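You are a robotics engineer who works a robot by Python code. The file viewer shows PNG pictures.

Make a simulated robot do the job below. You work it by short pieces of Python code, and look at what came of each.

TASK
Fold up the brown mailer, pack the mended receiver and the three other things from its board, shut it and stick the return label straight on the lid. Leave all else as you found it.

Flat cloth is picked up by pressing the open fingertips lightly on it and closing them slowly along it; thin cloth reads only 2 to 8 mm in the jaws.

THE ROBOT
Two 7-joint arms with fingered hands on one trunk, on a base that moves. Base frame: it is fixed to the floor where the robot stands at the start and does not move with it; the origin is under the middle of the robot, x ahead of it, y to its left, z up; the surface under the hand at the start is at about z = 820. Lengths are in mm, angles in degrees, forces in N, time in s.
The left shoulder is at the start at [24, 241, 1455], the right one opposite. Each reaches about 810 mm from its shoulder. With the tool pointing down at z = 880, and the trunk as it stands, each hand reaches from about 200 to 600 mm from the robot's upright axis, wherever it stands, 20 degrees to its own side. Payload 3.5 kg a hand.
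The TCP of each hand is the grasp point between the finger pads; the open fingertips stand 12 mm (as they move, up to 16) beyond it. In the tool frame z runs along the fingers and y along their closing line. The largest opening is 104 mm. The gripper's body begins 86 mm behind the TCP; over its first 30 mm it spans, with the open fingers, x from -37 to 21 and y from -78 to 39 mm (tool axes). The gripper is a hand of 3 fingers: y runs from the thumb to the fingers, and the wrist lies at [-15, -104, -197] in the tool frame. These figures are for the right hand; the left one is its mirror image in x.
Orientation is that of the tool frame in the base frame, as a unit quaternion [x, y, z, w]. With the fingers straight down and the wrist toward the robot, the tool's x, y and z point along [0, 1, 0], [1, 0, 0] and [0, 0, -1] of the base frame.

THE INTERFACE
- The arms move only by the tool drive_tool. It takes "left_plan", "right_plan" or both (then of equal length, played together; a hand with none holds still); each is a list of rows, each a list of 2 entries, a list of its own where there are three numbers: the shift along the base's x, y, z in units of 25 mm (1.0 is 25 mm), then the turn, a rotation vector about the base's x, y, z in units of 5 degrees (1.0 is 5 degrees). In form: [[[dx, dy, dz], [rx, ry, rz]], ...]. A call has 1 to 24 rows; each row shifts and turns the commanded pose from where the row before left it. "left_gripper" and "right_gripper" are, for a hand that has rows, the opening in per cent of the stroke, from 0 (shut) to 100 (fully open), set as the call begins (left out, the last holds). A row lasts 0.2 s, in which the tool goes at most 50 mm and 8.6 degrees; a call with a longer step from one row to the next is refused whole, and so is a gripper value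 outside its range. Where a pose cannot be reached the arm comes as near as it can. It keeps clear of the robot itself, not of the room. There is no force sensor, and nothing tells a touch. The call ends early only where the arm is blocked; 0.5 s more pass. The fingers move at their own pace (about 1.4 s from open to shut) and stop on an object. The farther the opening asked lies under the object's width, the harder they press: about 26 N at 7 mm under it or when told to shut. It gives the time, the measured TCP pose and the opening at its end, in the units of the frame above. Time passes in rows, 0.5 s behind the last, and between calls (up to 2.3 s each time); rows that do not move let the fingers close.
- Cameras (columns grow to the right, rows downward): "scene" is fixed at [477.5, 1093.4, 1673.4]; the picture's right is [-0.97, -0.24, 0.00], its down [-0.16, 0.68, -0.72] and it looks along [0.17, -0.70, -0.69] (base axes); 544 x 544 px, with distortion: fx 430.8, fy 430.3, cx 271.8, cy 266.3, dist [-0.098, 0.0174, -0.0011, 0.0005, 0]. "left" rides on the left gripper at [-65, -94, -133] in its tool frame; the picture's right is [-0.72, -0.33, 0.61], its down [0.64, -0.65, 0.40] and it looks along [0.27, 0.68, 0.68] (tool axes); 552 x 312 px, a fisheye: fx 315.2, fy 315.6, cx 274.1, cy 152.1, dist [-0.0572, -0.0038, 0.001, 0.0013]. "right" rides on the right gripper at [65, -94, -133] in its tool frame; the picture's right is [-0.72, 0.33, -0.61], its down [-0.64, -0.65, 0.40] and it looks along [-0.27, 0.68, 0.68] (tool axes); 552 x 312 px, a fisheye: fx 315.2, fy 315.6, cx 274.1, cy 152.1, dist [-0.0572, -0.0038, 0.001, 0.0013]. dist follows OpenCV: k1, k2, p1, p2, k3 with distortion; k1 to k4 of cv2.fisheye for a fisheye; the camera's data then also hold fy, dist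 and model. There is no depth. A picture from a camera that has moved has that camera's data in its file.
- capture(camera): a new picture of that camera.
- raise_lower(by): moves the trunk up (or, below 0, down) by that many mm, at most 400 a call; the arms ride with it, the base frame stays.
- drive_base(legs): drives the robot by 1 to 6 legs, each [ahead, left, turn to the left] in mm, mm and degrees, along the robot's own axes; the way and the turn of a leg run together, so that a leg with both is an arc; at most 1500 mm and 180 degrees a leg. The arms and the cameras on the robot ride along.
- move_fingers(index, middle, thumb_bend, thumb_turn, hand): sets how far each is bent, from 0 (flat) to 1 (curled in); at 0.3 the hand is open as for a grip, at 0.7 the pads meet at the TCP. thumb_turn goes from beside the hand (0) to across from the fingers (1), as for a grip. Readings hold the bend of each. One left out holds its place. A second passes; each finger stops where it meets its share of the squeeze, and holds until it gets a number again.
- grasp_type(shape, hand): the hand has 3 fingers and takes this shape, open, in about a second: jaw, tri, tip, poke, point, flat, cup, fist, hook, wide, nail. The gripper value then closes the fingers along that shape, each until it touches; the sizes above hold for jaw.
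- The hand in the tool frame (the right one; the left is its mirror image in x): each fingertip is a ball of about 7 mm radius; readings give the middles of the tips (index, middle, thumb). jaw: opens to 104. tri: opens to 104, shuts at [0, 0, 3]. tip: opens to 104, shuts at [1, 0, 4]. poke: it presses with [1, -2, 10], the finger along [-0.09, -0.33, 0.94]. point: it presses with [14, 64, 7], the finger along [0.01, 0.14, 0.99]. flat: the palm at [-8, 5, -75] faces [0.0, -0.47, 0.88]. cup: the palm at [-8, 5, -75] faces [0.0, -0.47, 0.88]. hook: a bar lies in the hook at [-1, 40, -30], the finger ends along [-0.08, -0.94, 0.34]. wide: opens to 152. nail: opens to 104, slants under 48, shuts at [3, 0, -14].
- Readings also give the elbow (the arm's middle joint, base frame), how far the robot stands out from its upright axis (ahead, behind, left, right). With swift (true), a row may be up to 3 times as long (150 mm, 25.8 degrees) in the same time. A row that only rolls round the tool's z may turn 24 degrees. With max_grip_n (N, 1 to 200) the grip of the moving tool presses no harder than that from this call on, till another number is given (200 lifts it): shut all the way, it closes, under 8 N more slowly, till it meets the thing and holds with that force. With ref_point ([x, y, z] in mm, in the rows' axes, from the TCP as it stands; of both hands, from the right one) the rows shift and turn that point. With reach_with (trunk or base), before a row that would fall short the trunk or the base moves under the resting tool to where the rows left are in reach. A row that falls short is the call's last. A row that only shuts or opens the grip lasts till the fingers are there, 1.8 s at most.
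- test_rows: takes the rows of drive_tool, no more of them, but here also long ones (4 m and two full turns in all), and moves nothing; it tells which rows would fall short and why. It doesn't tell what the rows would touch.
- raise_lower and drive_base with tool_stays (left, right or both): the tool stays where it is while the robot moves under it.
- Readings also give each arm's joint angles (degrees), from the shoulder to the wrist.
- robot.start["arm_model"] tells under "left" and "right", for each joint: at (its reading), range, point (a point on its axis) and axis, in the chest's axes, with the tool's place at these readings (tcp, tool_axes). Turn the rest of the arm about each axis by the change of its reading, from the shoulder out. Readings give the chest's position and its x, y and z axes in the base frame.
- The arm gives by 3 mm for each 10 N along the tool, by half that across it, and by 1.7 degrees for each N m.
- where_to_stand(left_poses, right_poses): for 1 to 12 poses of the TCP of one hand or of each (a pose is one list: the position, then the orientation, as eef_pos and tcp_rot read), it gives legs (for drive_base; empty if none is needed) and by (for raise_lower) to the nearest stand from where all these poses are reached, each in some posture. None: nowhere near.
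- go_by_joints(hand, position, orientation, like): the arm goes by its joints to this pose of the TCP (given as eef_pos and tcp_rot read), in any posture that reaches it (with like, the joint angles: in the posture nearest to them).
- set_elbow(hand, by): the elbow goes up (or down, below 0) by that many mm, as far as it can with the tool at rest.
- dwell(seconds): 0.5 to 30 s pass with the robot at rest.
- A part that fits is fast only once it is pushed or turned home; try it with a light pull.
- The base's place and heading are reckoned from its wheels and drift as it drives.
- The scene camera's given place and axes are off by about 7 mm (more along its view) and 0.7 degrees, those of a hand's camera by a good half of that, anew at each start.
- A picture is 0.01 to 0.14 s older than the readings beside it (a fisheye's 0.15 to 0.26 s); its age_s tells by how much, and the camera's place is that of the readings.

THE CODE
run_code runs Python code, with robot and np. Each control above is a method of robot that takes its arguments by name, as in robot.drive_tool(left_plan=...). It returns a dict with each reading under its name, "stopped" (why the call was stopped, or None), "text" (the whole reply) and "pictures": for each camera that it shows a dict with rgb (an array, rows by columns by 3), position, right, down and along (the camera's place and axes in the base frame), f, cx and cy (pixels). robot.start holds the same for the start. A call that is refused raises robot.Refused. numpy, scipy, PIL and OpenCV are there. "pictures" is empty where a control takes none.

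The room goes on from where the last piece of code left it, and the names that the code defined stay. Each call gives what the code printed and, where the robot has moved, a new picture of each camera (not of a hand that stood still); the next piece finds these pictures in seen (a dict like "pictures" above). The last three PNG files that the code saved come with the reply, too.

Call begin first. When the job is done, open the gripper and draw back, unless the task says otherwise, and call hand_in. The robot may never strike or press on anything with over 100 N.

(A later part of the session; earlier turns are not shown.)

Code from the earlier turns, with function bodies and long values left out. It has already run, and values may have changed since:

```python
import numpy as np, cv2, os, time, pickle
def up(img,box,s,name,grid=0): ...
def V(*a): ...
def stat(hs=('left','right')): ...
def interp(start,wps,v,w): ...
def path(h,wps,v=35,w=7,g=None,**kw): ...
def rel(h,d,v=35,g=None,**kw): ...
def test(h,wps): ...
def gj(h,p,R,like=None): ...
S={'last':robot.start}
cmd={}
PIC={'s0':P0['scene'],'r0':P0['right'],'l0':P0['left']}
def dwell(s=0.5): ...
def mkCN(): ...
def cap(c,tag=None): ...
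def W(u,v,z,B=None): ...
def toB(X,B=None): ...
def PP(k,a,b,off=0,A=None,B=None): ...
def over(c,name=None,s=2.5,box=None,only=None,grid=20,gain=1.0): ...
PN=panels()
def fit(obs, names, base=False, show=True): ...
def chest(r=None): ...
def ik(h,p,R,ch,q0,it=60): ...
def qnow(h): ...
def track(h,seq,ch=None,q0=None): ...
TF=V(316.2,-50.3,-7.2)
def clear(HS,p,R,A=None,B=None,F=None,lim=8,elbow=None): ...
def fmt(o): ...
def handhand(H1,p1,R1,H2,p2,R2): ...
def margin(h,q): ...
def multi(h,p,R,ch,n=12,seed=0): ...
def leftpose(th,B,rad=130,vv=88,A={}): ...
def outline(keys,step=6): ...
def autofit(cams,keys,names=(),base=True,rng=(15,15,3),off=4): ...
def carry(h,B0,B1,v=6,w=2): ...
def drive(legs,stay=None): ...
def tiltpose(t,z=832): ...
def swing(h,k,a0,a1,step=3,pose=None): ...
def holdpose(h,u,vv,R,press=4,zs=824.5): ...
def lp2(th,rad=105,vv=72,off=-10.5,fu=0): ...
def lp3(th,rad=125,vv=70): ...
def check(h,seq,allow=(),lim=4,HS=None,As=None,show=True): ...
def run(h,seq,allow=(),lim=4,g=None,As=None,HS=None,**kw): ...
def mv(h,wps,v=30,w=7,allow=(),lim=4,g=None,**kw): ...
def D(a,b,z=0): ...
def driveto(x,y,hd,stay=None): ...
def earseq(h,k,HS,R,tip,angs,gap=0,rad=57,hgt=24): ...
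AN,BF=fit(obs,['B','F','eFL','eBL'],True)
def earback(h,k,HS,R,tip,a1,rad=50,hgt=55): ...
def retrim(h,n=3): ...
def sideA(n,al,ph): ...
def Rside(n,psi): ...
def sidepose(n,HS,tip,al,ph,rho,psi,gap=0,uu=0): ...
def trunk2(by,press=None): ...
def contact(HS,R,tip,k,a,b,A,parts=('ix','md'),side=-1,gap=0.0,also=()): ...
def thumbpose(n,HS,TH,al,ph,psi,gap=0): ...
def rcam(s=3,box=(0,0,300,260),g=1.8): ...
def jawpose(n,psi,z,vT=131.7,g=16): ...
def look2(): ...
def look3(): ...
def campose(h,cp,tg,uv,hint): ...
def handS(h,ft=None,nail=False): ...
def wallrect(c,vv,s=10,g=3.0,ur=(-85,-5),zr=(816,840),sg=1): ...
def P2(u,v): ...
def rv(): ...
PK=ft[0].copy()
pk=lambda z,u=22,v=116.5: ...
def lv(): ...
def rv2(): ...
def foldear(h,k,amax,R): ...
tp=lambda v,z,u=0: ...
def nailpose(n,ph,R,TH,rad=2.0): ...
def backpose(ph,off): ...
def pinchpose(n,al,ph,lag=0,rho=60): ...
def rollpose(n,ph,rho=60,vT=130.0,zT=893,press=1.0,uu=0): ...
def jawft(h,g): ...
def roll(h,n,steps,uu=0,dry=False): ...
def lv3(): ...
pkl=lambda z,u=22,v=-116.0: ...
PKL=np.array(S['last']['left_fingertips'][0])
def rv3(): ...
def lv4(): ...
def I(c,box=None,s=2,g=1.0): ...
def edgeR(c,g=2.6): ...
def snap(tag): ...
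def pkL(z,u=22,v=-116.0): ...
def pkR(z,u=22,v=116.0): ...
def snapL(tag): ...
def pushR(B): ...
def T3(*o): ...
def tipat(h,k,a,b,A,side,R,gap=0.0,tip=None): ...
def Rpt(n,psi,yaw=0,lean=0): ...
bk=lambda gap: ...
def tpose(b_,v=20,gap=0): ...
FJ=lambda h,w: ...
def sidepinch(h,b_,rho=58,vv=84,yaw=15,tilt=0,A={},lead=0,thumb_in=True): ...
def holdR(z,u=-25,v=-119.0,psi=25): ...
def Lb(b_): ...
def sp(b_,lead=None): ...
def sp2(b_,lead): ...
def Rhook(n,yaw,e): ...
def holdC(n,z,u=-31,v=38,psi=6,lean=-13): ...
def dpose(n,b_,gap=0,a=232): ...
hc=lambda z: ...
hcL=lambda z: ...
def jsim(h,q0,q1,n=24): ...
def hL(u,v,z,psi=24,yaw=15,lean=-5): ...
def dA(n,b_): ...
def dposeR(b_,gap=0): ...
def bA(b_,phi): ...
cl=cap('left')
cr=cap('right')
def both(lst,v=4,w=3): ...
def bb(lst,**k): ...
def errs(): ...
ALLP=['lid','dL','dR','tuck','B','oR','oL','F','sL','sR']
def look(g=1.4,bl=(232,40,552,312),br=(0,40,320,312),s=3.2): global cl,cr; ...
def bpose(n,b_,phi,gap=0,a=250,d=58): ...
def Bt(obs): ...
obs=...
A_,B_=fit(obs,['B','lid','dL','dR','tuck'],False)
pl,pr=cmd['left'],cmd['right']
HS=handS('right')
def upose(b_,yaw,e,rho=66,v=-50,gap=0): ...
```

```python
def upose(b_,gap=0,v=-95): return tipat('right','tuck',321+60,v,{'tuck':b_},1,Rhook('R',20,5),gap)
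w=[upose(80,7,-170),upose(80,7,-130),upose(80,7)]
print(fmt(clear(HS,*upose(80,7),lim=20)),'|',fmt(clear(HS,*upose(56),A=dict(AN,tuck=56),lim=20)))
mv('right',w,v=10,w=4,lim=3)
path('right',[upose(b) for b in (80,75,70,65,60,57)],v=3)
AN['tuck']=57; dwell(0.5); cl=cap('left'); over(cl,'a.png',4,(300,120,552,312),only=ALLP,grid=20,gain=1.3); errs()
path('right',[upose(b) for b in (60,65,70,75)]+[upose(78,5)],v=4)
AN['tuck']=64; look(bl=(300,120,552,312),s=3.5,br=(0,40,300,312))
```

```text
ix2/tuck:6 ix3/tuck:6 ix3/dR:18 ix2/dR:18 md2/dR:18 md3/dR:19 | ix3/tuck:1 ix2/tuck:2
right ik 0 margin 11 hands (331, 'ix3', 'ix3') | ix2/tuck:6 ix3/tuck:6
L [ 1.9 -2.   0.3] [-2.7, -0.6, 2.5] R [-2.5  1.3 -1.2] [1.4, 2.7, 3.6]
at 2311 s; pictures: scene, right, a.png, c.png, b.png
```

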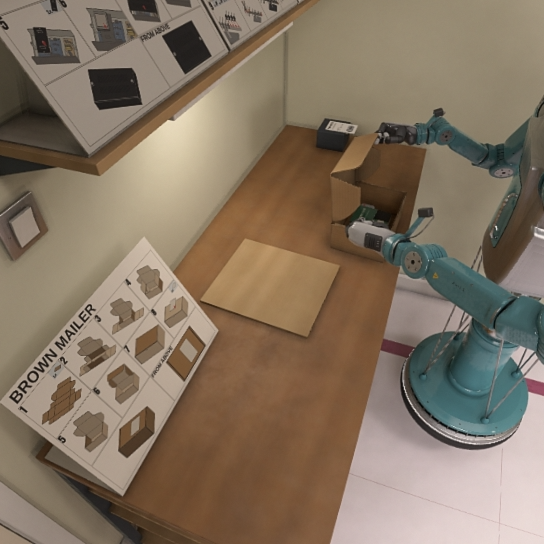

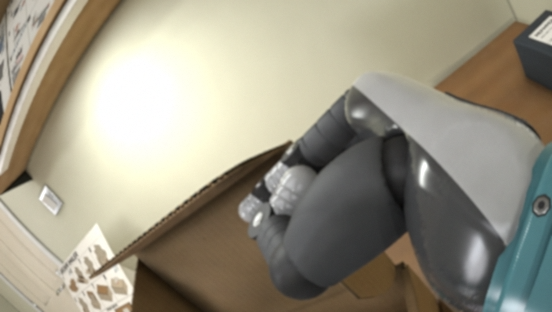

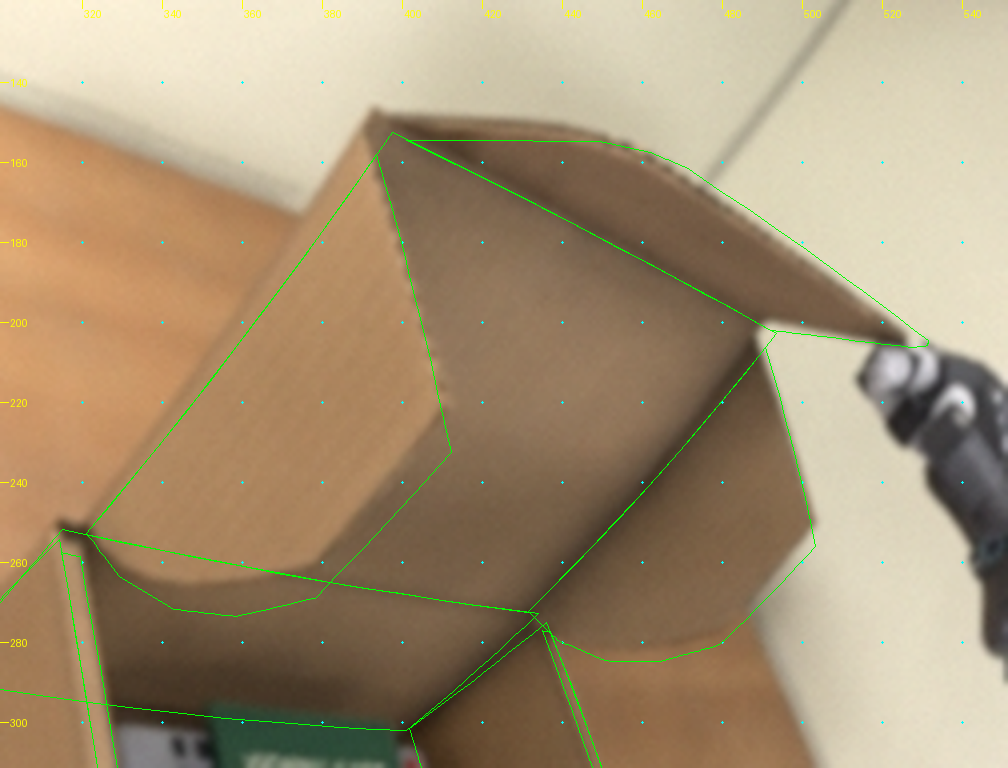

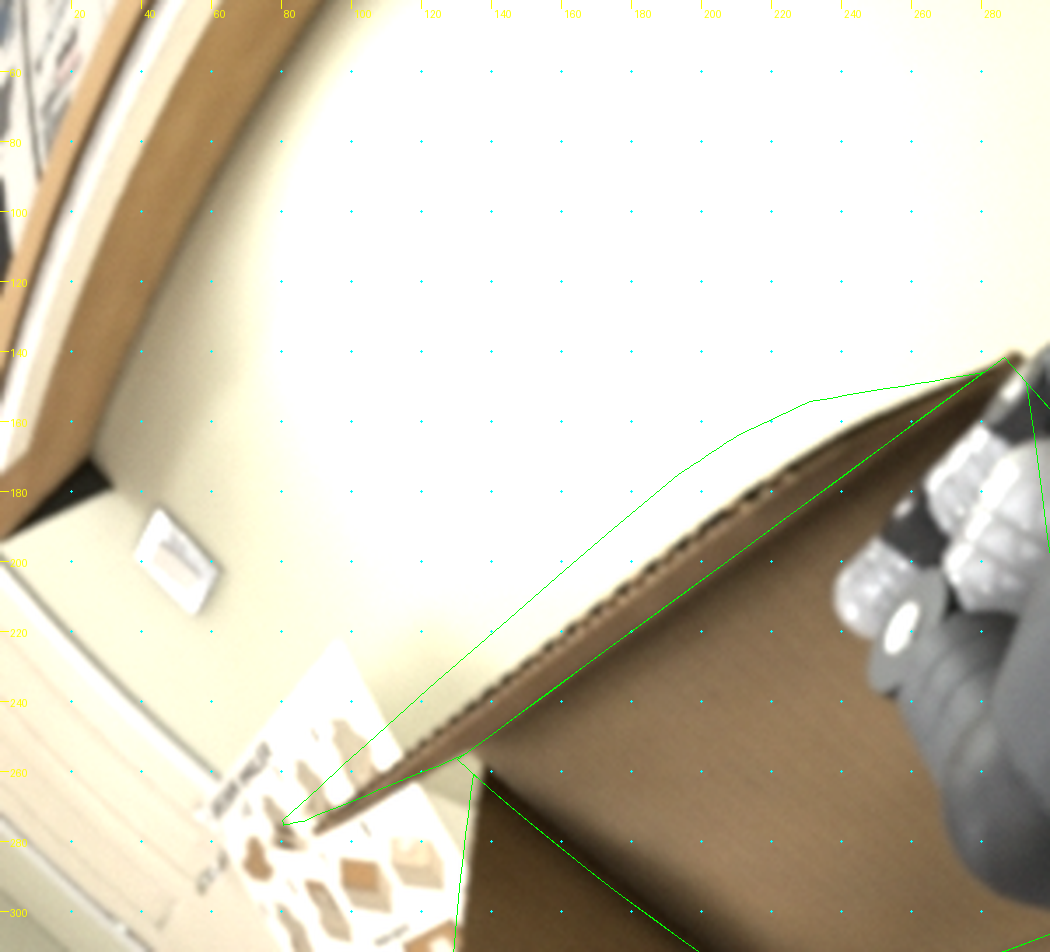

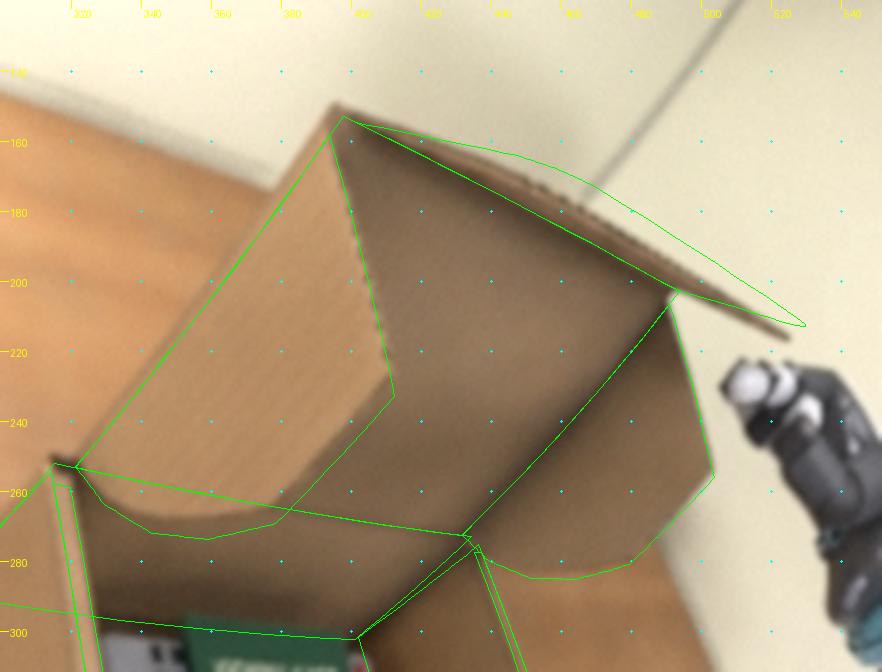

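```python
path('right',[upose(b) for b in (72,66,60,55,50,48)],v=3)
dwell(1); AN['tuck']=50; cl=cap('left'); over(cl,'a.png',4,(300,120,552,312),only=ALLP,grid=20,gain=1.3)
path('right',[upose(b) for b in (55,62,70)]+[upose(74,5)],v=4)
mv('right',[upose(74,5,-140),(upose(74,5,-200)[0]+D(-50,0,-10),Rhook('R',15,20))],v=12,lim=1)
AN['tuck']=64; look(bl=(300,120,552,312),s=3.5,br=(0,60,300,312))
```

```text
right ik 0 margin 15 hands (344, 'ix3', 'ix3') |
at 2321 s; pictures: scene, right, a.png, c.png, b.png
```

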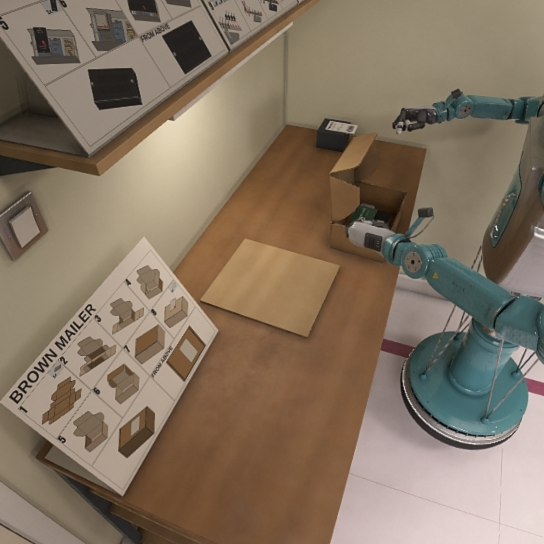

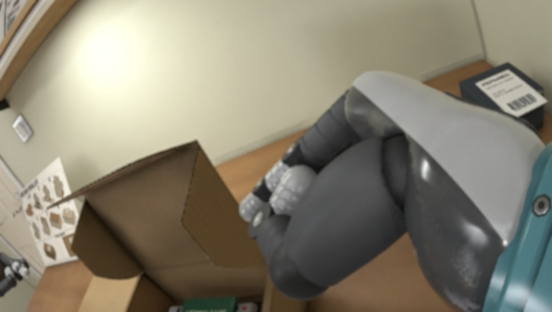

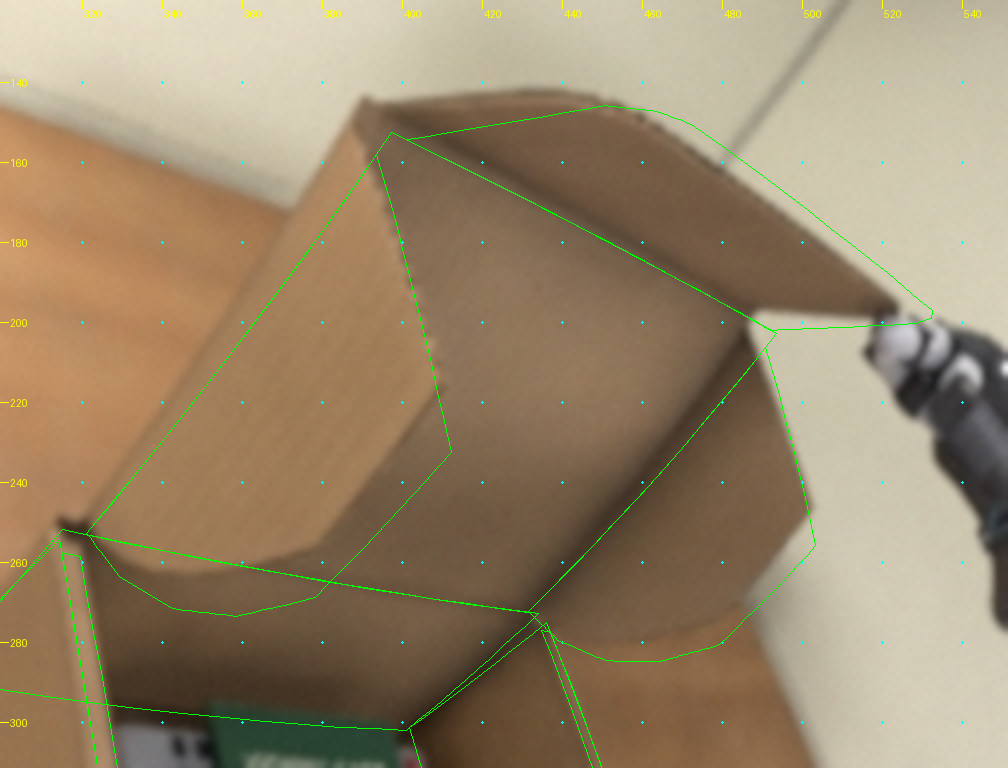

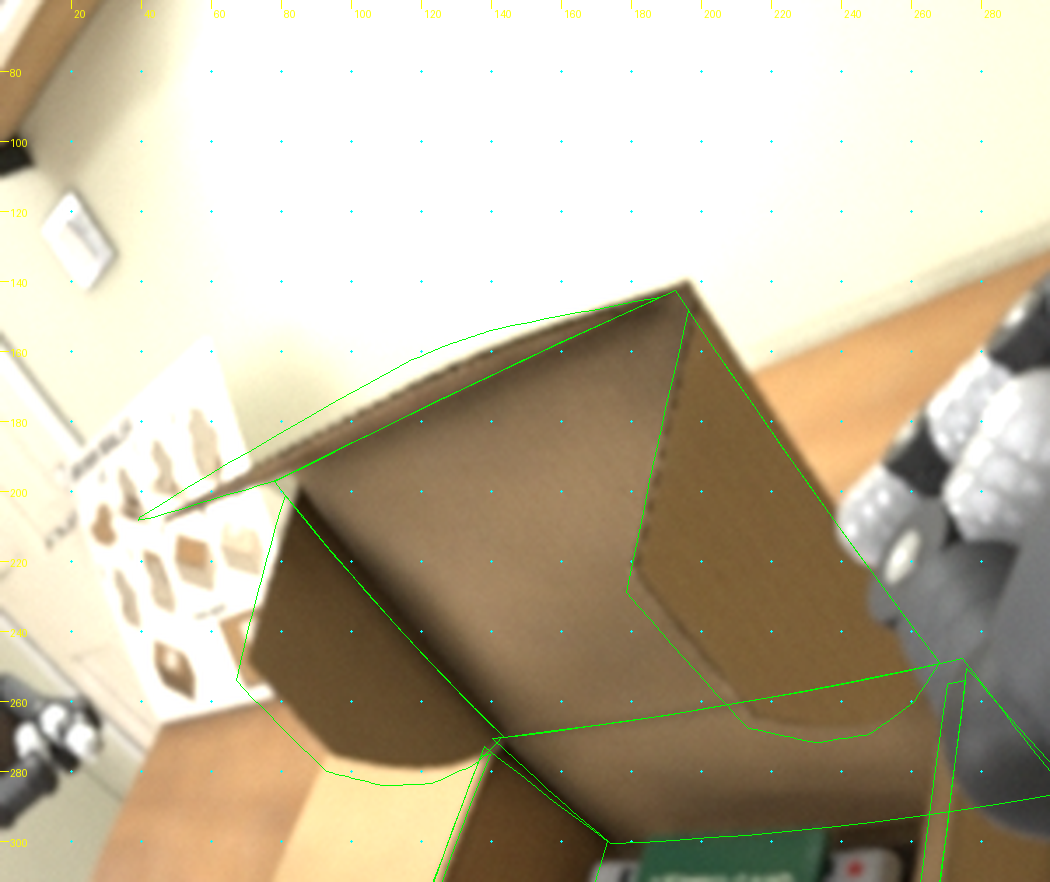

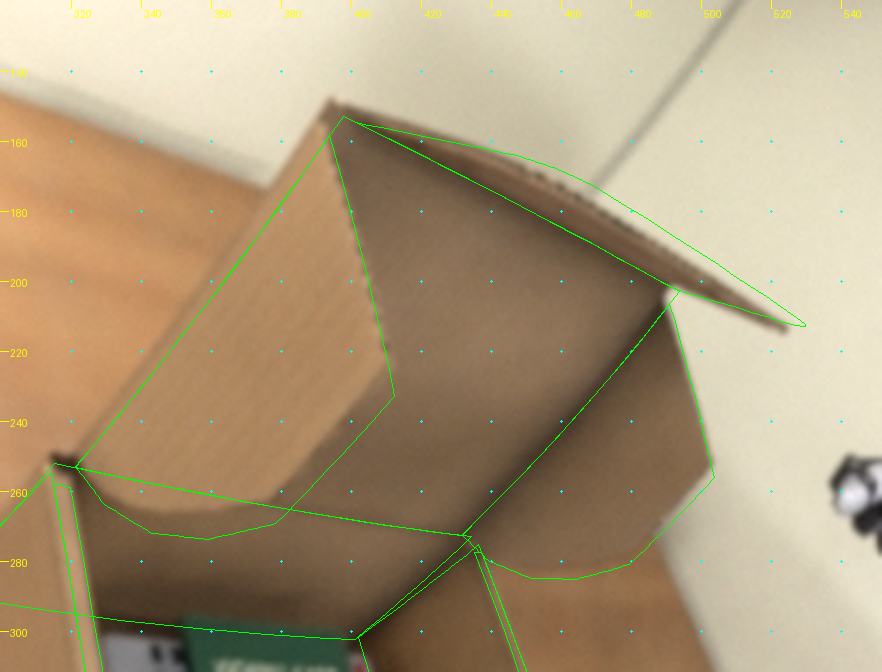

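```python
def settuck(L):
    e=321+L; PN['tuck']=PN['tuck'][:3]+([(321,-107),(e-14,-107),(e-4,-100),(e,-90),(e,90),(e-4,100),(e-14,107),(321,107)],)
for n,s in (('L',1),('R',-1)):
    PN['d'+n]=PN['d'+n][:3]+([(a,b*s) for a,b in [(167,112.5),(174,133),(190,157),(210,175),(235,189),(286,189),(314,112.5)]],)
for L in (72,75,78,81):
    e=321+L
    obs=[(cl,(394.5,148),'lid',322,113.5),(cr,(196.5,140),'lid',322,-113.5),(cl,(412,224),'dL',286,189),(cl,(503.5,252),'dR',286,-189),(cr,(182,224),'dR',286,-189),(cr,(71,249),'dL',286,189),
    (cl,(525,213),'tuck',e-3,-99),(cr,(47,208),'tuck',e-3,99),(cl,(480,182),'tuck',(e,-80),(e,80)),(cr,(90,184),'tuck',(e,-80),(e,80))]
    print(L); A_,B_=fit(obs,['lid','dL','dR','tuck'],False)
    if L==75: Ak=A_
```

```text
72
{'lid': -2.5, 'dL': 95.1, 'dR': 92.3, 'tuck': 68.4} [442.8  27.5  -9.4] res [1.9 2.4 2.6 0.5 2.6 2.  2.5 1.  2.4 1.4]
75
{'lid': -2.7, 'dL': 95.1, 'dR': 92.4, 'tuck': 68.9} [442.8  27.5  -9.4] res [1.6 2.4 2.2 0.6 3.1 2.  1.1 1.6 2.2 1.5]
78
{'lid': -2.9, 'dL': 95.1, 'dR': 92.5, 'tuck': 69.3} [442.8  27.5  -9.4] res [1.3 2.4 1.8 0.8 3.6 2.  0.4 3.  2.  1.6]
81
{'lid': -3.1, 'dL': 95.2, 'dR': 92.5, 'tuck': 69.8} [442.8  27.5  -9.4] res [1.  2.4 1.3 1.1 4.1 2.  1.8 4.5 1.9 1.7]
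at 2321 s; pictures: none, as the robot has not moved
```

```python
settuck(76); AN.update(Ak); AN.update(dL=94,dR=93)
def lA(phi,Bv=91.5,tk=None):
    d={'B':Bv,'lid':phi-(Bv-90)}
    if tk is not None: d['tuck']=tk
    return d
def Apose(phi,r,Bv=91.5,lean=None,gap=0,v=10):
    lean=float(np.interp(phi,[0,50,90],[14,10,0])) if lean is None else lean
    return tipat('left','lid',166.5+r,v,lA(phi,Bv),-1,Rpt('L',26,0,lean),gap)
def Bpose(phi,tk,rho,Bv=91.5,gap=0,v=-40,psi=45,yaw=25):
    return tipat('right','tuck',321+rho,v,lA(phi,Bv,tk),-1,Rpt('R',psi,yaw,0),gap)
HL=handS('left'); HR=handS('right')
q0=V(34,11,-35,87,76,-66,-63)
for phi,r,Bv in ((-7,138,85.7),(2,135,91.5),(20,122,91.5),(35,105,91.5),(48,90,91.5),(60,85,90),(75,95,90),(90,120,90)):
    p,R=Apose(phi,r,Bv); q0,e,P=ik('left',p,R,chest(),q0)
    print(phi,toB(p+R@PKL),np.round(q0).astype(int).tolist(),'%.0f'%e,fmt(clear(HL,p,R,A=dict(AN,**lA(phi,Bv)),lim=18,elbow=P[3])))
for psi,yaw in ((45,25),(35,20)):
  q0=qnow('right')
  for phi,tk,rho in ((40,69,68),(48,82,66),(54,94,63),(59,105,60),(63,105,50),(67,101,40)):
    p,R=Bpose(phi,tk,rho,psi=psi,yaw=yaw); q0,e,P=ik('right',p,R,chest(),q0,200); A_=dict(AN,**lA(phi,91.5,tk))
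    print(phi,toB(p+R@PK),'tip',toB(PP('tuck',397,0,-2.4,A_)),np.round(q0).astype(int).tolist(),'%.0f'%e,toB(P[3]),fmt(clear(HR,p,R,A=A_,lim=14,elbow=P[3])),handhand(HR,p,R,HL,*Apose(phi,88)))
```

```text
-7 [ 112.3   10.  1046.6] [80, 3, -28, 29, 91, -90, -64] 0 ix3/lid:0 ix2/lid:0 ix2/tuck:1 ix3/tuck:2 th2/tuck:7 th1/tuck:7 th2/lid:7 th1/lid:8 th3/tuck:8
2 [  82.1   10.  1046.2] [70, 9, -28, 53, 92, -88, -52] 0 ix3/lid:0 ix2/lid:3 ix2/tuck:4 ix3/tuck:5 th1/tuck:7 th2/tuck:8 th1/lid:8 th2/lid:8 th3/tuck:9
20 [  44.5   10.  1028.9] [61, 13, -29, 71, 92, -85, -45] 0 ix3/lid:-0 ix2/lid:8 th1/lid:10 th1/tuck:11 th2/lid:12 th2/tuck:13 th3/lid:13 th3/tuck:14 ix2/tuck:15
35 [  24.8   10.  1002.5] [55, 16, -30, 78, 92, -82, -46] 0 ix3/lid:-0 ix2/lid:11 th1/lid:17
48 [ 16.7  10.  978.3] [52, 17, -31, 80, 91, -80, -48] 0 ix3/lid:-0 ix2/lid:14
60 [ 10.7  10.  961.8] [49, 18, -31, 82, 90, -78, -50] 0 ix3/lid:-0 ix2/lid:15
75 [ -9.8  10.  944.8] [44, 20, -32, 90, 88, -74, -51] 0 ix3/lid:-0 ix2/lid:17
90 [-40.5  10.  920.6] [36, 23, -33, 99, 85, -70, -53] 0 ix3/lid:-0 ix2/lid:17
40 [ -89.5  -40.  1016.2] tip [ -94.7   -0.  1006.9] [54, 61, -72, 132, 41, -7, 21] 0 [-295.6 -491.8 1104.1] ix3/tuck:0 (114, 'md1', 'ix1')
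48 [-94.3 -40.  979.2] tip [-97.4  -0.  967.3] [48, 59, -73, 129, 37, -3, 19] 0 [-304.3 -487.3 1085.9] ix3/tuck:0 (107, 'md1', 'ix2')
54 [-89.3 -40.  953.4] tip [-90.1  -0.  938.6] [47, 58, -75, 124, 35, 0, 18] 0 [-302.2 -482.  1077.8] ix3/tuck:1 ix2/tuck:12 md2/tuck:13 md3/tuck:14 md1/tuck:14 (96, 'md1', 'ix2')
59 [-80.9 -40.  935.5] tip [-78.5  -0.  918.1] [48, 56, -78, 120, 35, 4, 17] 0 [-296.1 -476.7 1074.2] ix3/tuck:1 md1/tuck:1 md2/tuck:1 md3/tuck:6 md1/lid:8 ix2/tuck:8 md2/lid:9 (84, 'md1', 'ix2')
63 [-80.2 -40.  934.2] tip [-78.6  -0.  907.3] [48, 56, -79, 120, 35, 4, 17] 0 [-295.5 -476.3 1074. ] md1/tuck:-2 md2/tuck:-2 md1/lid:0 md2/lid:0 ix3/tuck:1 md3/tuck:5 ix2/tuck:7 ix3/F:13 (81, 'md1', 'ix2')
67 [-82.7 -40.  934.2] tip [-83.1  -0.  897.5] [48, 56, -78, 120, 35, 4, 17] 0 [-297.6 -476.8 1073. ] md2/tuck:-0 md1/tuck:0 md1/lid:1 md2/lid:1 ix3/tuck:1 md3/tuck:5 ix2/tuck:7 md3/lid:11 ix3/F:13 (80, 'md1', 'ix2')
40 [ -89.5  -40.  1016.2] tip [ -94.7   -0.  1006.9] [65, 59, -75, 131, 74, -19, -5] 0 [-269.7 -486.  1125.8] ix3/tuck:0 (107, 'md1', 'ix1')
48 [-94.3 -40.  979.2] tip [-97.4  -0.  967.3] [61, 58, -78, 129, 71, -15, -8] 0 [-275.4 -483.9 1111.5] ix3/tuck:1 (100, 'md1', 'ix2')
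54 [-89.3 -40.  953.4] tip [-90.1  -0.  938.6] [61, 57, -83, 125, 76, -11, -15] 0 [-272.  -479.6 1106.6] ix3/tuck:1 md1/tuck:11 md2/tuck:11 ix2/tuck:11 md3/tuck:12 (88, 'md1', 'ix2')
59 [-80.9 -40.  935.5] tip [-78.5  -0.  918.1] [64, 55, -88, 121, 86, -7, -26] 0 [-263.3 -474.9 1108.4] md1/tuck:-2 md2/tuck:-2 ix3/tuck:1 md1/lid:3 md3/tuck:4 md2/lid:6 ix2/tuck:7 (76, 'md1', 'ix2')
63 [-80.2 -40.  934.2] tip [-78.6  -0.  907.3] [64, 55, -88, 120, 87, -7, -28] 0 [-263.3 -474.4 1107.5] md1/tuck:-6 md2/tuck:-6 md1/lid:-3 md2/lid:-3 ix3/tuck:1 md3/tuck:1 ix2/tuck:6 ix1/tuck:13 ix3/F:13 (73, 'md1', 'ix2')
67 [-82.7 -40.  934.2] tip [-83.1  -0.  897.5] [63, 55, -87, 121, 85, -7, -26] 0 [-265.2 -475.1 1106.2] md2/tuck:-3 md2/lid:-2 md1/lid:-1 md1/tuck:-1 ix3/tuck:1 md3/tuck:1 ix2/tuck:6 md3/lid:6 ix1/tuck:13 (72, 'md1', 'ix2')
at 2321 s; pictures: none, as the robot has not moved
```

```python
def Bpose(phi,tk,rho,Bv=91.5,gap=0,v=-45,psi=45,yaw=25,lean=0):
    return tipat('right','tuck',321+rho,v,lA(phi,Bv,tk),-1,Rpt('R',psi,yaw,lean),gap)
for psi,yaw,lean in ((45,25,-20),(45,15,-25),(55,25,-20),(60,35,0),(65,30,-15),(35,10,-30),(30,0,-30),(70,35,0)):
    q0=V(8,26,-14,125,30,-46,73); o=[]
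    for phi,tk,rho in ((42,69,66),(62,109,54)):
        p,R=Bpose(phi,tk,rho,psi=psi,yaw=yaw,lean=lean); q0,e,P=ik('right',p,R,chest(),q0,200); A_=dict(AN,**lA(phi,91.5,tk))
        print(psi,yaw,lean,phi,np.round(q0).astype(int).tolist(),'%.0f'%e,toB(P[3]),fmt(clear(HR,p,R,A=A_,lim=14,elbow=P[3])),'push dir',np.round(R.T@D(1,0,0),2).tolist())
```

```text
45 25 -20 42 [44, 60, -65, 137, 24, -12, 14] 0 [-312.9 -490.6 1084.7] ix3/tuck:-0 push dir [-0.85, 0.08, 0.52]
45 25 -20 62 [37, 55, -68, 123, 18, -1, 10] 0 [-319.5 -473.7 1051.7] ix3/tuck:1 md1/tuck:10 md2/tuck:10 ix3/F:11 ix2/tuck:11 md3/tuck:13 md1/lid:14 md2/lid:14 push dir [-0.85, 0.08, 0.52]
45 15 -25 42 [69, 63, -90, 131, 16, 4, 23] 0 [-282.1 -497.  1137.6] ix3/tuck:-0 push dir [-0.88, -0.11, 0.47]
45 15 -25 62 [56, 56, -86, 118, 12, 11, 17] 0 [-283.1 -478.3 1090. ] ix3/tuck:1 ix3/F:11 md2/tuck:11 ix2/tuck:11 md3/tuck:11 md1/tuck:13 push dir [-0.88, -0.11, 0.47]
55 25 -20 42 [36, 59, -61, 130, 8, 5, 25] 0 [-329.8 -488.1 1067.9] ix3/tuck:-0 push dir [-0.85, -0.01, 0.52]
55 25 -20 62 [30, 52, -62, 116, 4, 15, 20] 0 [-335.4 -465.1 1031.7] ix3/tuck:1 ix3/F:10 ix2/tuck:11 md2/tuck:12 md3/tuck:12 md1/tuck:13 push dir [-0.85, -0.01, 0.52]
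60 35 0 42 [13, 50, -41, 132, 9, 0, 31] 0 [-383.7 -458.5 1008.6] ix3/tuck:-0 push dir [-0.82, 0.29, 0.5]
60 35 0 62 [12, 45, -46, 116, 6, 14, 28] 0 [-387.  -437.6  987.8] ix3/tuck:1 md1/tuck:4 md2/tuck:4 ix2/tuck:9 md1/lid:10 md2/lid:10 md3/tuck:10 ix3/F:10 push dir [-0.82, 0.29, 0.5]
65 30 -15 42 [18, 52, -45, 126, 1, 14, 28] 0 [-368.7 -464.7 1018.9] ix3/tuck:-1 ix2/tuck:14 push dir [-0.84, 0.01, 0.55]
65 30 -15 62 [16, 45, -48, 110, -3, 26, 24] 0 [-371.8 -437.9  990.9] ix3/tuck:1 ix3/F:10 ix2/tuck:11 md2/tuck:12 md3/tuck:13 md1/tuck:13 push dir [-0.84, 0.01, 0.55]
35 10 -30 42 [82, 61, -99, 134, 40, -6, 0] 0 [-263.2 -493.1 1167.3] ix3/tuck:0 push dir [-0.85, -0.14, 0.5]
35 10 -30 62 [69, 56, -97, 123, 32, 1, -4] 0 [-260.  -478.1 1121.6] ix3/tuck:1 ix3/F:11 ix2/tuck:12 md2/tuck:13 md3/tuck:13 push dir [-0.85, -0.14, 0.5]
30 0 -30 42 [110, 54, -125, 130, 38, 5, 8] 0 [-231.9 -473.8 1241.1] ix3/tuck:0 push dir [-0.87, -0.25, 0.43]
30 0 -30 62 [91, 51, -119, 119, 33, 9, 1] 0 [-220.2 -462.9 1179.8] ix3/tuck:0 md2/tuck:11 ix3/F:11 md3/tuck:11 ix2/tuck:11 push dir [-0.87, -0.25, 0.43]
70 35 0 42 [6, 43, -36, 125, 2, 15, 33] 0 [-408.2 -433.5  982. ] ix3/tuck:-1 ix2/tuck:13 push dir [-0.82, 0.2, 0.54]
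70 35 0 62 [6, 37, -40, 108, -1, 28, 30] 0 [-406.2 -408.4  963.3] ix3/tuck:1 md1/tuck:7 md2/tuck:7 ix3/F:10 ix2/tuck:10 md3/tuck:11 push dir [-0.82, 0.2, 0.54]
at 2321 s; pictures: none, as the robot has not moved
```

```python
def Bpose(phi,tk,rho,Bv=91.5,gap=0,v=-45,psi=62,yaw=29,lean=-15):
    return tipat('right','tuck',321+rho,v,lA(phi,Bv,tk),-1,Rpt('R',psi,yaw,lean),gap)
pA,RA=Apose(-7,138,85.7,gap=9)
w=[(W(20,250,1110),Rpt('L',55,10,5)),(W(100,170,1130),Rpt('L',35,0,12)),(pA+D(6,0,65),RA),(pA,RA)]
print(test('left',w)[:200])
seq=interp(cmd['left'],w,18,5); o=track('left',seq); print([np.round(x[0]).astype(int).tolist() for x in o[::6]]); check('left',seq)
pB,RB=Bpose(42,69,66)
wB=[(pB+D(-40,-150,-20),RB)]
print(test('right',wB)[:200]); check('right',interp(cmd['right'],wB,18,5))
```

```text
left hand would fall short: row 3, 4 (row 3: the arm is stretched; short by 17.0 mm and 1.0 degrees; the last pose is in reach with the trunk moved by -50.0 mm; with reach_with the robot looks for a p
[[-34, 82, 20, 127, 53, -2, 92], [-38, 99, 15, 114, 50, 30, 81], [-46, 114, 17, 98, 48, 57, 68], [-51, 125, 20, 82, 42, 77, 57], [-63, 145, 41, 53, 24, 81, 85], [-64, 145, 56, 46, 10, 75, 98], [-64, 145, 56, 48, 8, 67, 99]]
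left ik 208 margin 2 hands (234, 'ix3', 'ix3') | ix3/lid:9 ix2/lid:9 ix3/tuck:9 ix2/tuck:10 th1/tuck:12
every row is in reach
right fingertips at the last pose, as now bent (base frame): [[280.0, -144.0, 989.0], [256.0, -183.0, 1012.0], [248.0, -171.0, 1004.0]]
right ik 0 margin 14 hands (431, 'ix3', 'ix3') |
at 2321 s; pictures: scene
```

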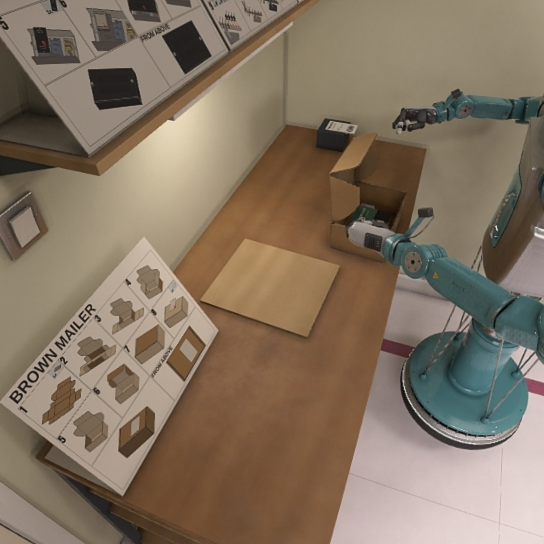

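```python
mv('right',wB,v=18,w=5); stat('right')
pl=cmd['left']; mv('left',[(pl[0]+D(-40,50,30),None)],v=20)
rel('right',D(-40,-20,0),v=20)
drive([[40.,0.,0.]]); stat()
pL=W(60,260,1130); RL0=Rpt('L',35,5,8)
q1,e,P=ik('left',pL,RL0,chest(),V(45,50,-20,90,130,-85,-50)); print(np.round(q1),e,toB(P[3]))
for q,P in multi('left',pL,RL0,chest(),n=12): print('  ',np.round(q).astype(int).tolist(),'%.0f'%margin('left',q),toB(P[3]))
jsim('left',qnow('left'),q1)
```

```text
right ik 0 margin 14 hands (431, 'ix3', 'ix3') | 
right p [ 278.6 -147.3  991.8] err [-2.   1.1  0.8] a 0.2 w 0.0 poke q [-20, 73, -11, 122, 10, 42, 25] elb [-83, -416, 1118]
left ik 0 margin 8 hands (458, 'ix3', 'ix3') | 
base [8.3, 104.0, -10.8] None []
left p [ 475.   326.3 1074.4] err [0. 0. 0.] a 0.0 w 0.0 poke q [-50, 65, 49, 130, 105, -21, 43] elb [92, 617, 1140]
right p [ 277.  -168.6  990.7] err [0. 0. 0.] a 0.0 w 0.0 poke q [-51, 76, 13, 124, 13, 48, 19] elb [-70, -426, 1153]
[ 60.  49. -21.  76. 125. -92. -53.] 0.011127686373286172 [-182.8  457.3 1112.1]
   [71, 59, -46, 76, -40, 83, 119] 32 [-197.6  483.8 1155.5]
   [57, 35, 0, 76, 108, -106, -46] 9 [-158.1  410.1 1076.8]
   [73, 60, -49, 76, 142, -82, -62] 22 [-198.7  485.7 1160.6]
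   [131, 7, 142, 76, 81, 113, 49] 2 [-108.9  291.4 1359.4]
   [131, 7, 142, 76, -99, -113, -131] 2 [-108.9  291.4 1359.4]
tcp range [ -16.8  260.  1042.8] [  60.   325.4 1130. ] elbow b min 557
at 2329 s; pictures: scene, right, left
```

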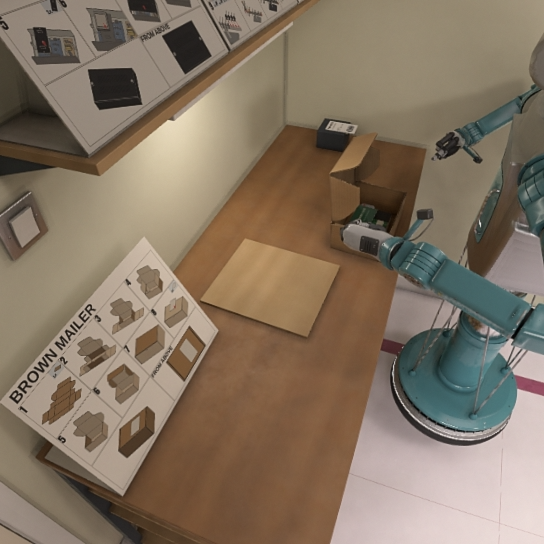

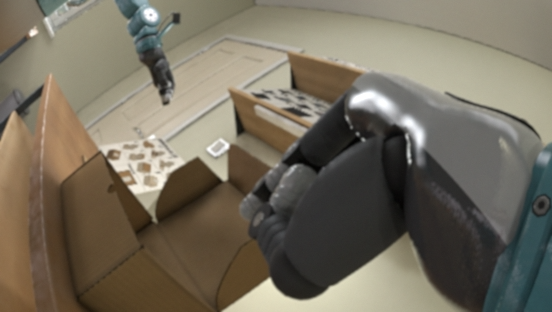

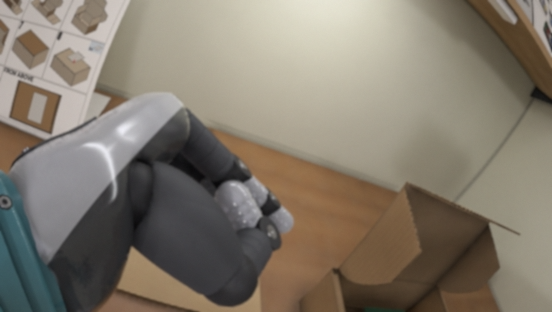

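```python
print('right elbow',toB(S['last']['right_elbow'],TF))
gj('left',pL,RL0,like=q1); stat('left')
def Apose(phi,r,Bv=91.5,lean=None,gap=0,v=10):
    lean=float(np.interp(phi,[-7,20,50,90],[12,12,9,0])) if lean is None else lean
    return tipat('left','lid',166.5+r,v,lA(phi,Bv),-1,Rpt('L',26,0,lean),gap)
pA,RA=Apose(-7,139,85.7,gap=10)
w=[(W(110,140,1125),Rpt('L',30,0,11)),(pA+D(6,0,60),RA),(pA,RA)]
print(test('left',w+[Apose(2,135),Apose(20,122),Apose(35,105),Apose(48,90),Apose(60,85),Apose(75,95),Apose(90,120)])[:200])
seq=interp(cmd['left'],w,18,5); o=track('left',seq); print([np.round(x[0]).astype(int).tolist() for x in o[::4]]); check('left',seq)
dwell(0.5); cr=cap('right'); over(cr,'c.png',3.6,(40,110,320,312),only=ALLP,grid=20,gain=1.4)
```

```text
right elbow [-336.5 -421.2 1152.9]
left p [ 544.8  273.5 1130.2] err [0. 0. 0.] a 0.0 w 0.0 poke q [61, 49, -22, 76, 125, -92, -53] elb [338, 506, 1113]
every row is in reach
left fingertips at the last pose, as now bent (base frame): [[402.0, 47.0, 919.0], [418.0, 69.0, 963.0], [403.0, 69.0, 957.0]]
[[63, 47, -24, 75, 123, -92, -52], [70, 38, -31, 70, 119, -91, -50], [76, 29, -37, 62, 115, -90, -50], [79, 21, -41, 59, 111, -85, -49], [79, 15, -44, 53, 108, -82, -50]]
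left ik 0 margin 23 hands (333, 'ix3', 'ix3') | ix3/lid:10 ix2/lid:10 ix2/tuck:10 ix3/tuck:11
at 2333 s; pictures: scene, left, c.png
```

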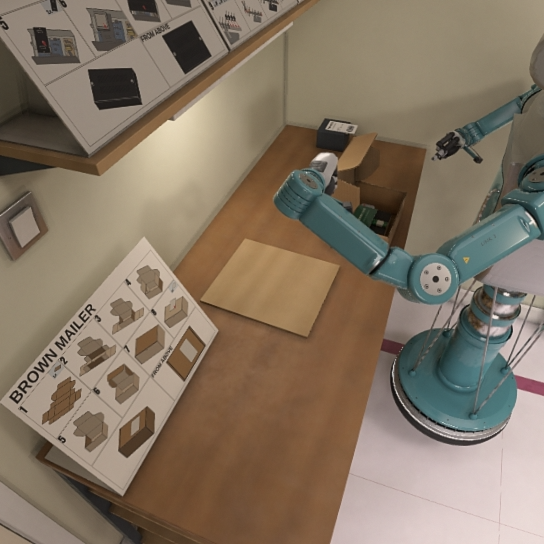

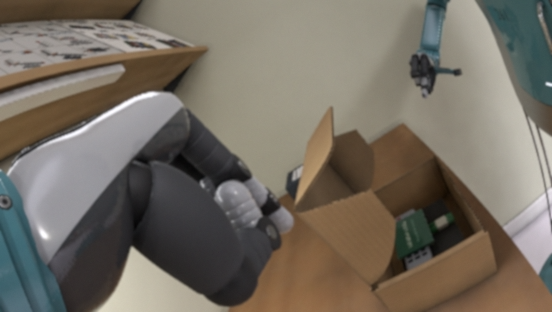

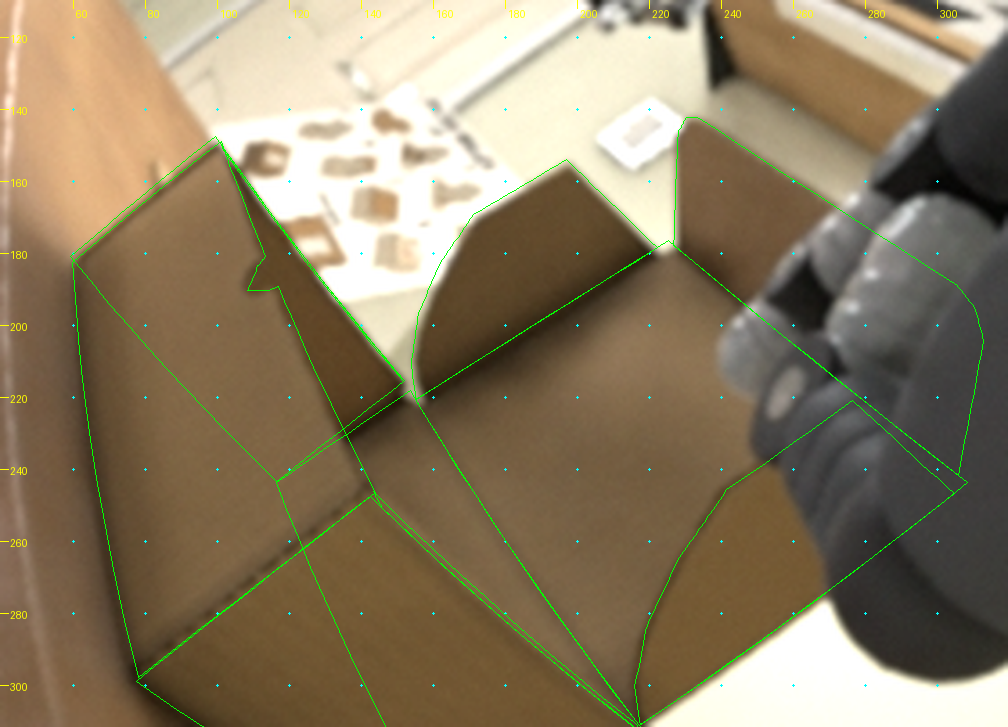

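```python
PIC['contents']=cap('left')
mv('left',w,v=16,w=5); stat('left')
path('left',[Apose(-7,139,85.7,gap=0),Apose(-2,138,89),Apose(4,136),Apose(10,132),Apose(16,127),Apose(22,121)],v=3.5); errs()
AN.update(lA(22)); look(br=(40,100,320,312),s=3.6,bl=(260,60,552,312))
```

```text
left ik 0 margin 23 hands (333, 'ix3', 'ix3') | ix3/lid:10 ix2/lid:10 ix2/tuck:10 ix3/tuck:11
left p [ 569.1   18.2 1046.9] err [ 0.4 -0.8 -0.8] a 0.5 w 0.0 poke q [74, 15, -43, 55, 106, -80, -53] elb [407, 330, 1118]
L [0.3 0.1 0.2] [-2.6, 0.1, 2.2] R [ 0.  -0.1  0. ] [2.6, 1.3, 2.7]
at 2345 s; pictures: scene, left, c.png, b.png
```

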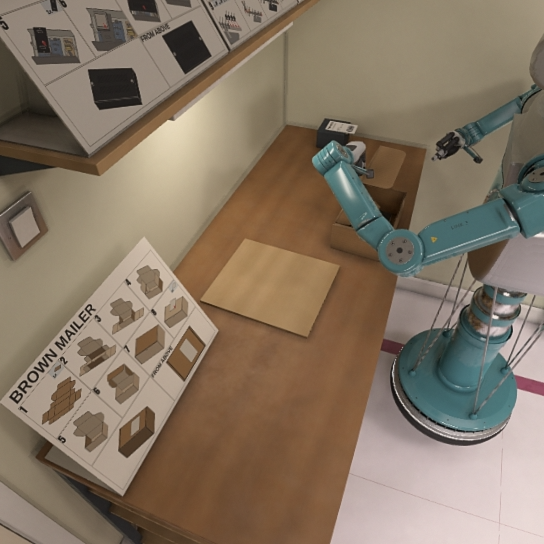

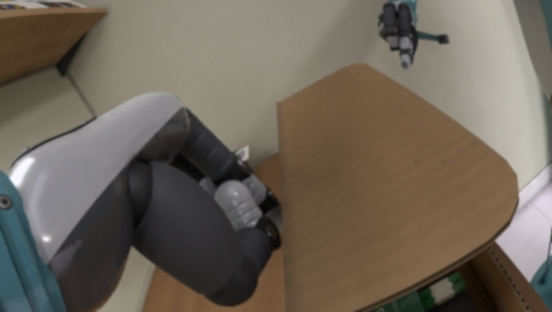

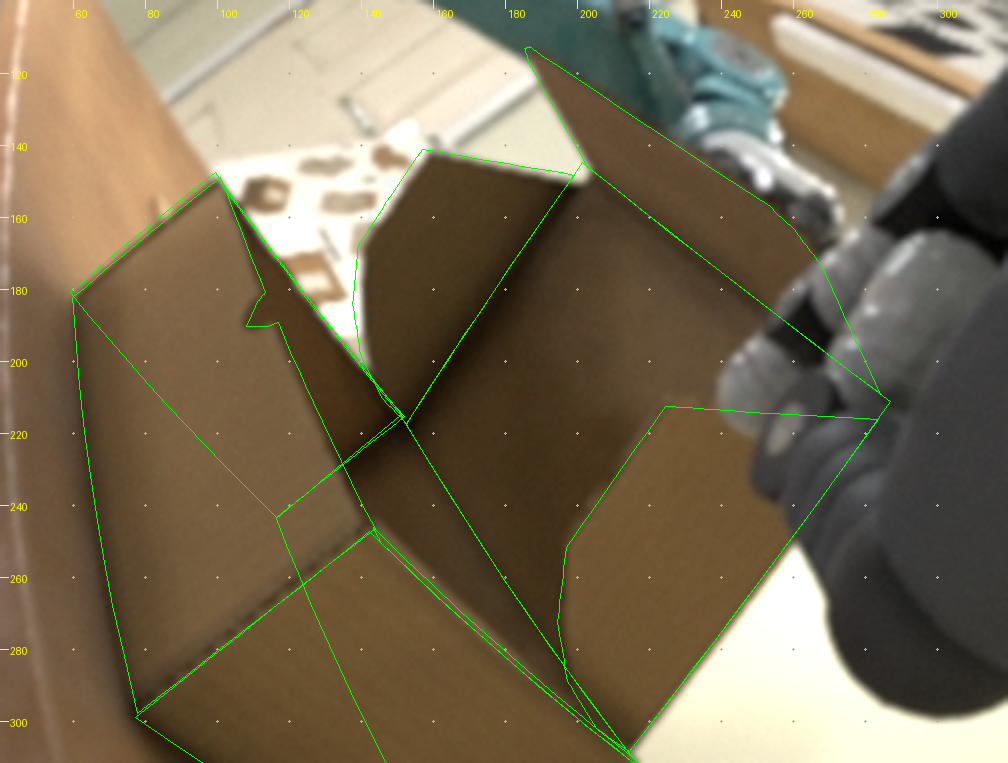

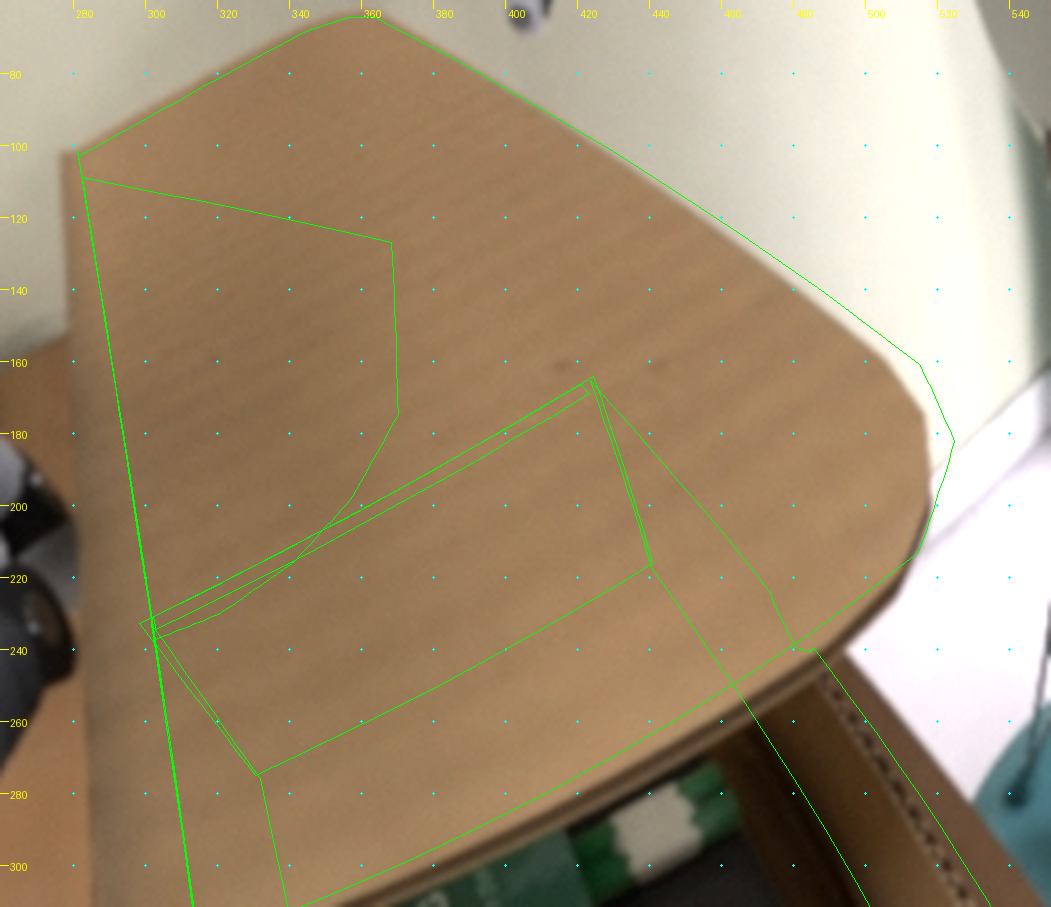

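```python
path('left',[Apose(26,116),Apose(31,110),Apose(36,104)],v=3.5); errs()
AN.update(lA(36)); look(br=(40,100,320,312),s=3.6,bl=(260,40,552,312))
```

```text
L [1.  0.5 1.3] [-1.1, -0.8, 2.5] R [-0.2  0.1  0. ] [2.6, 1.3, 2.7]
at 2348 s; pictures: scene, left, c.png, b.png
```

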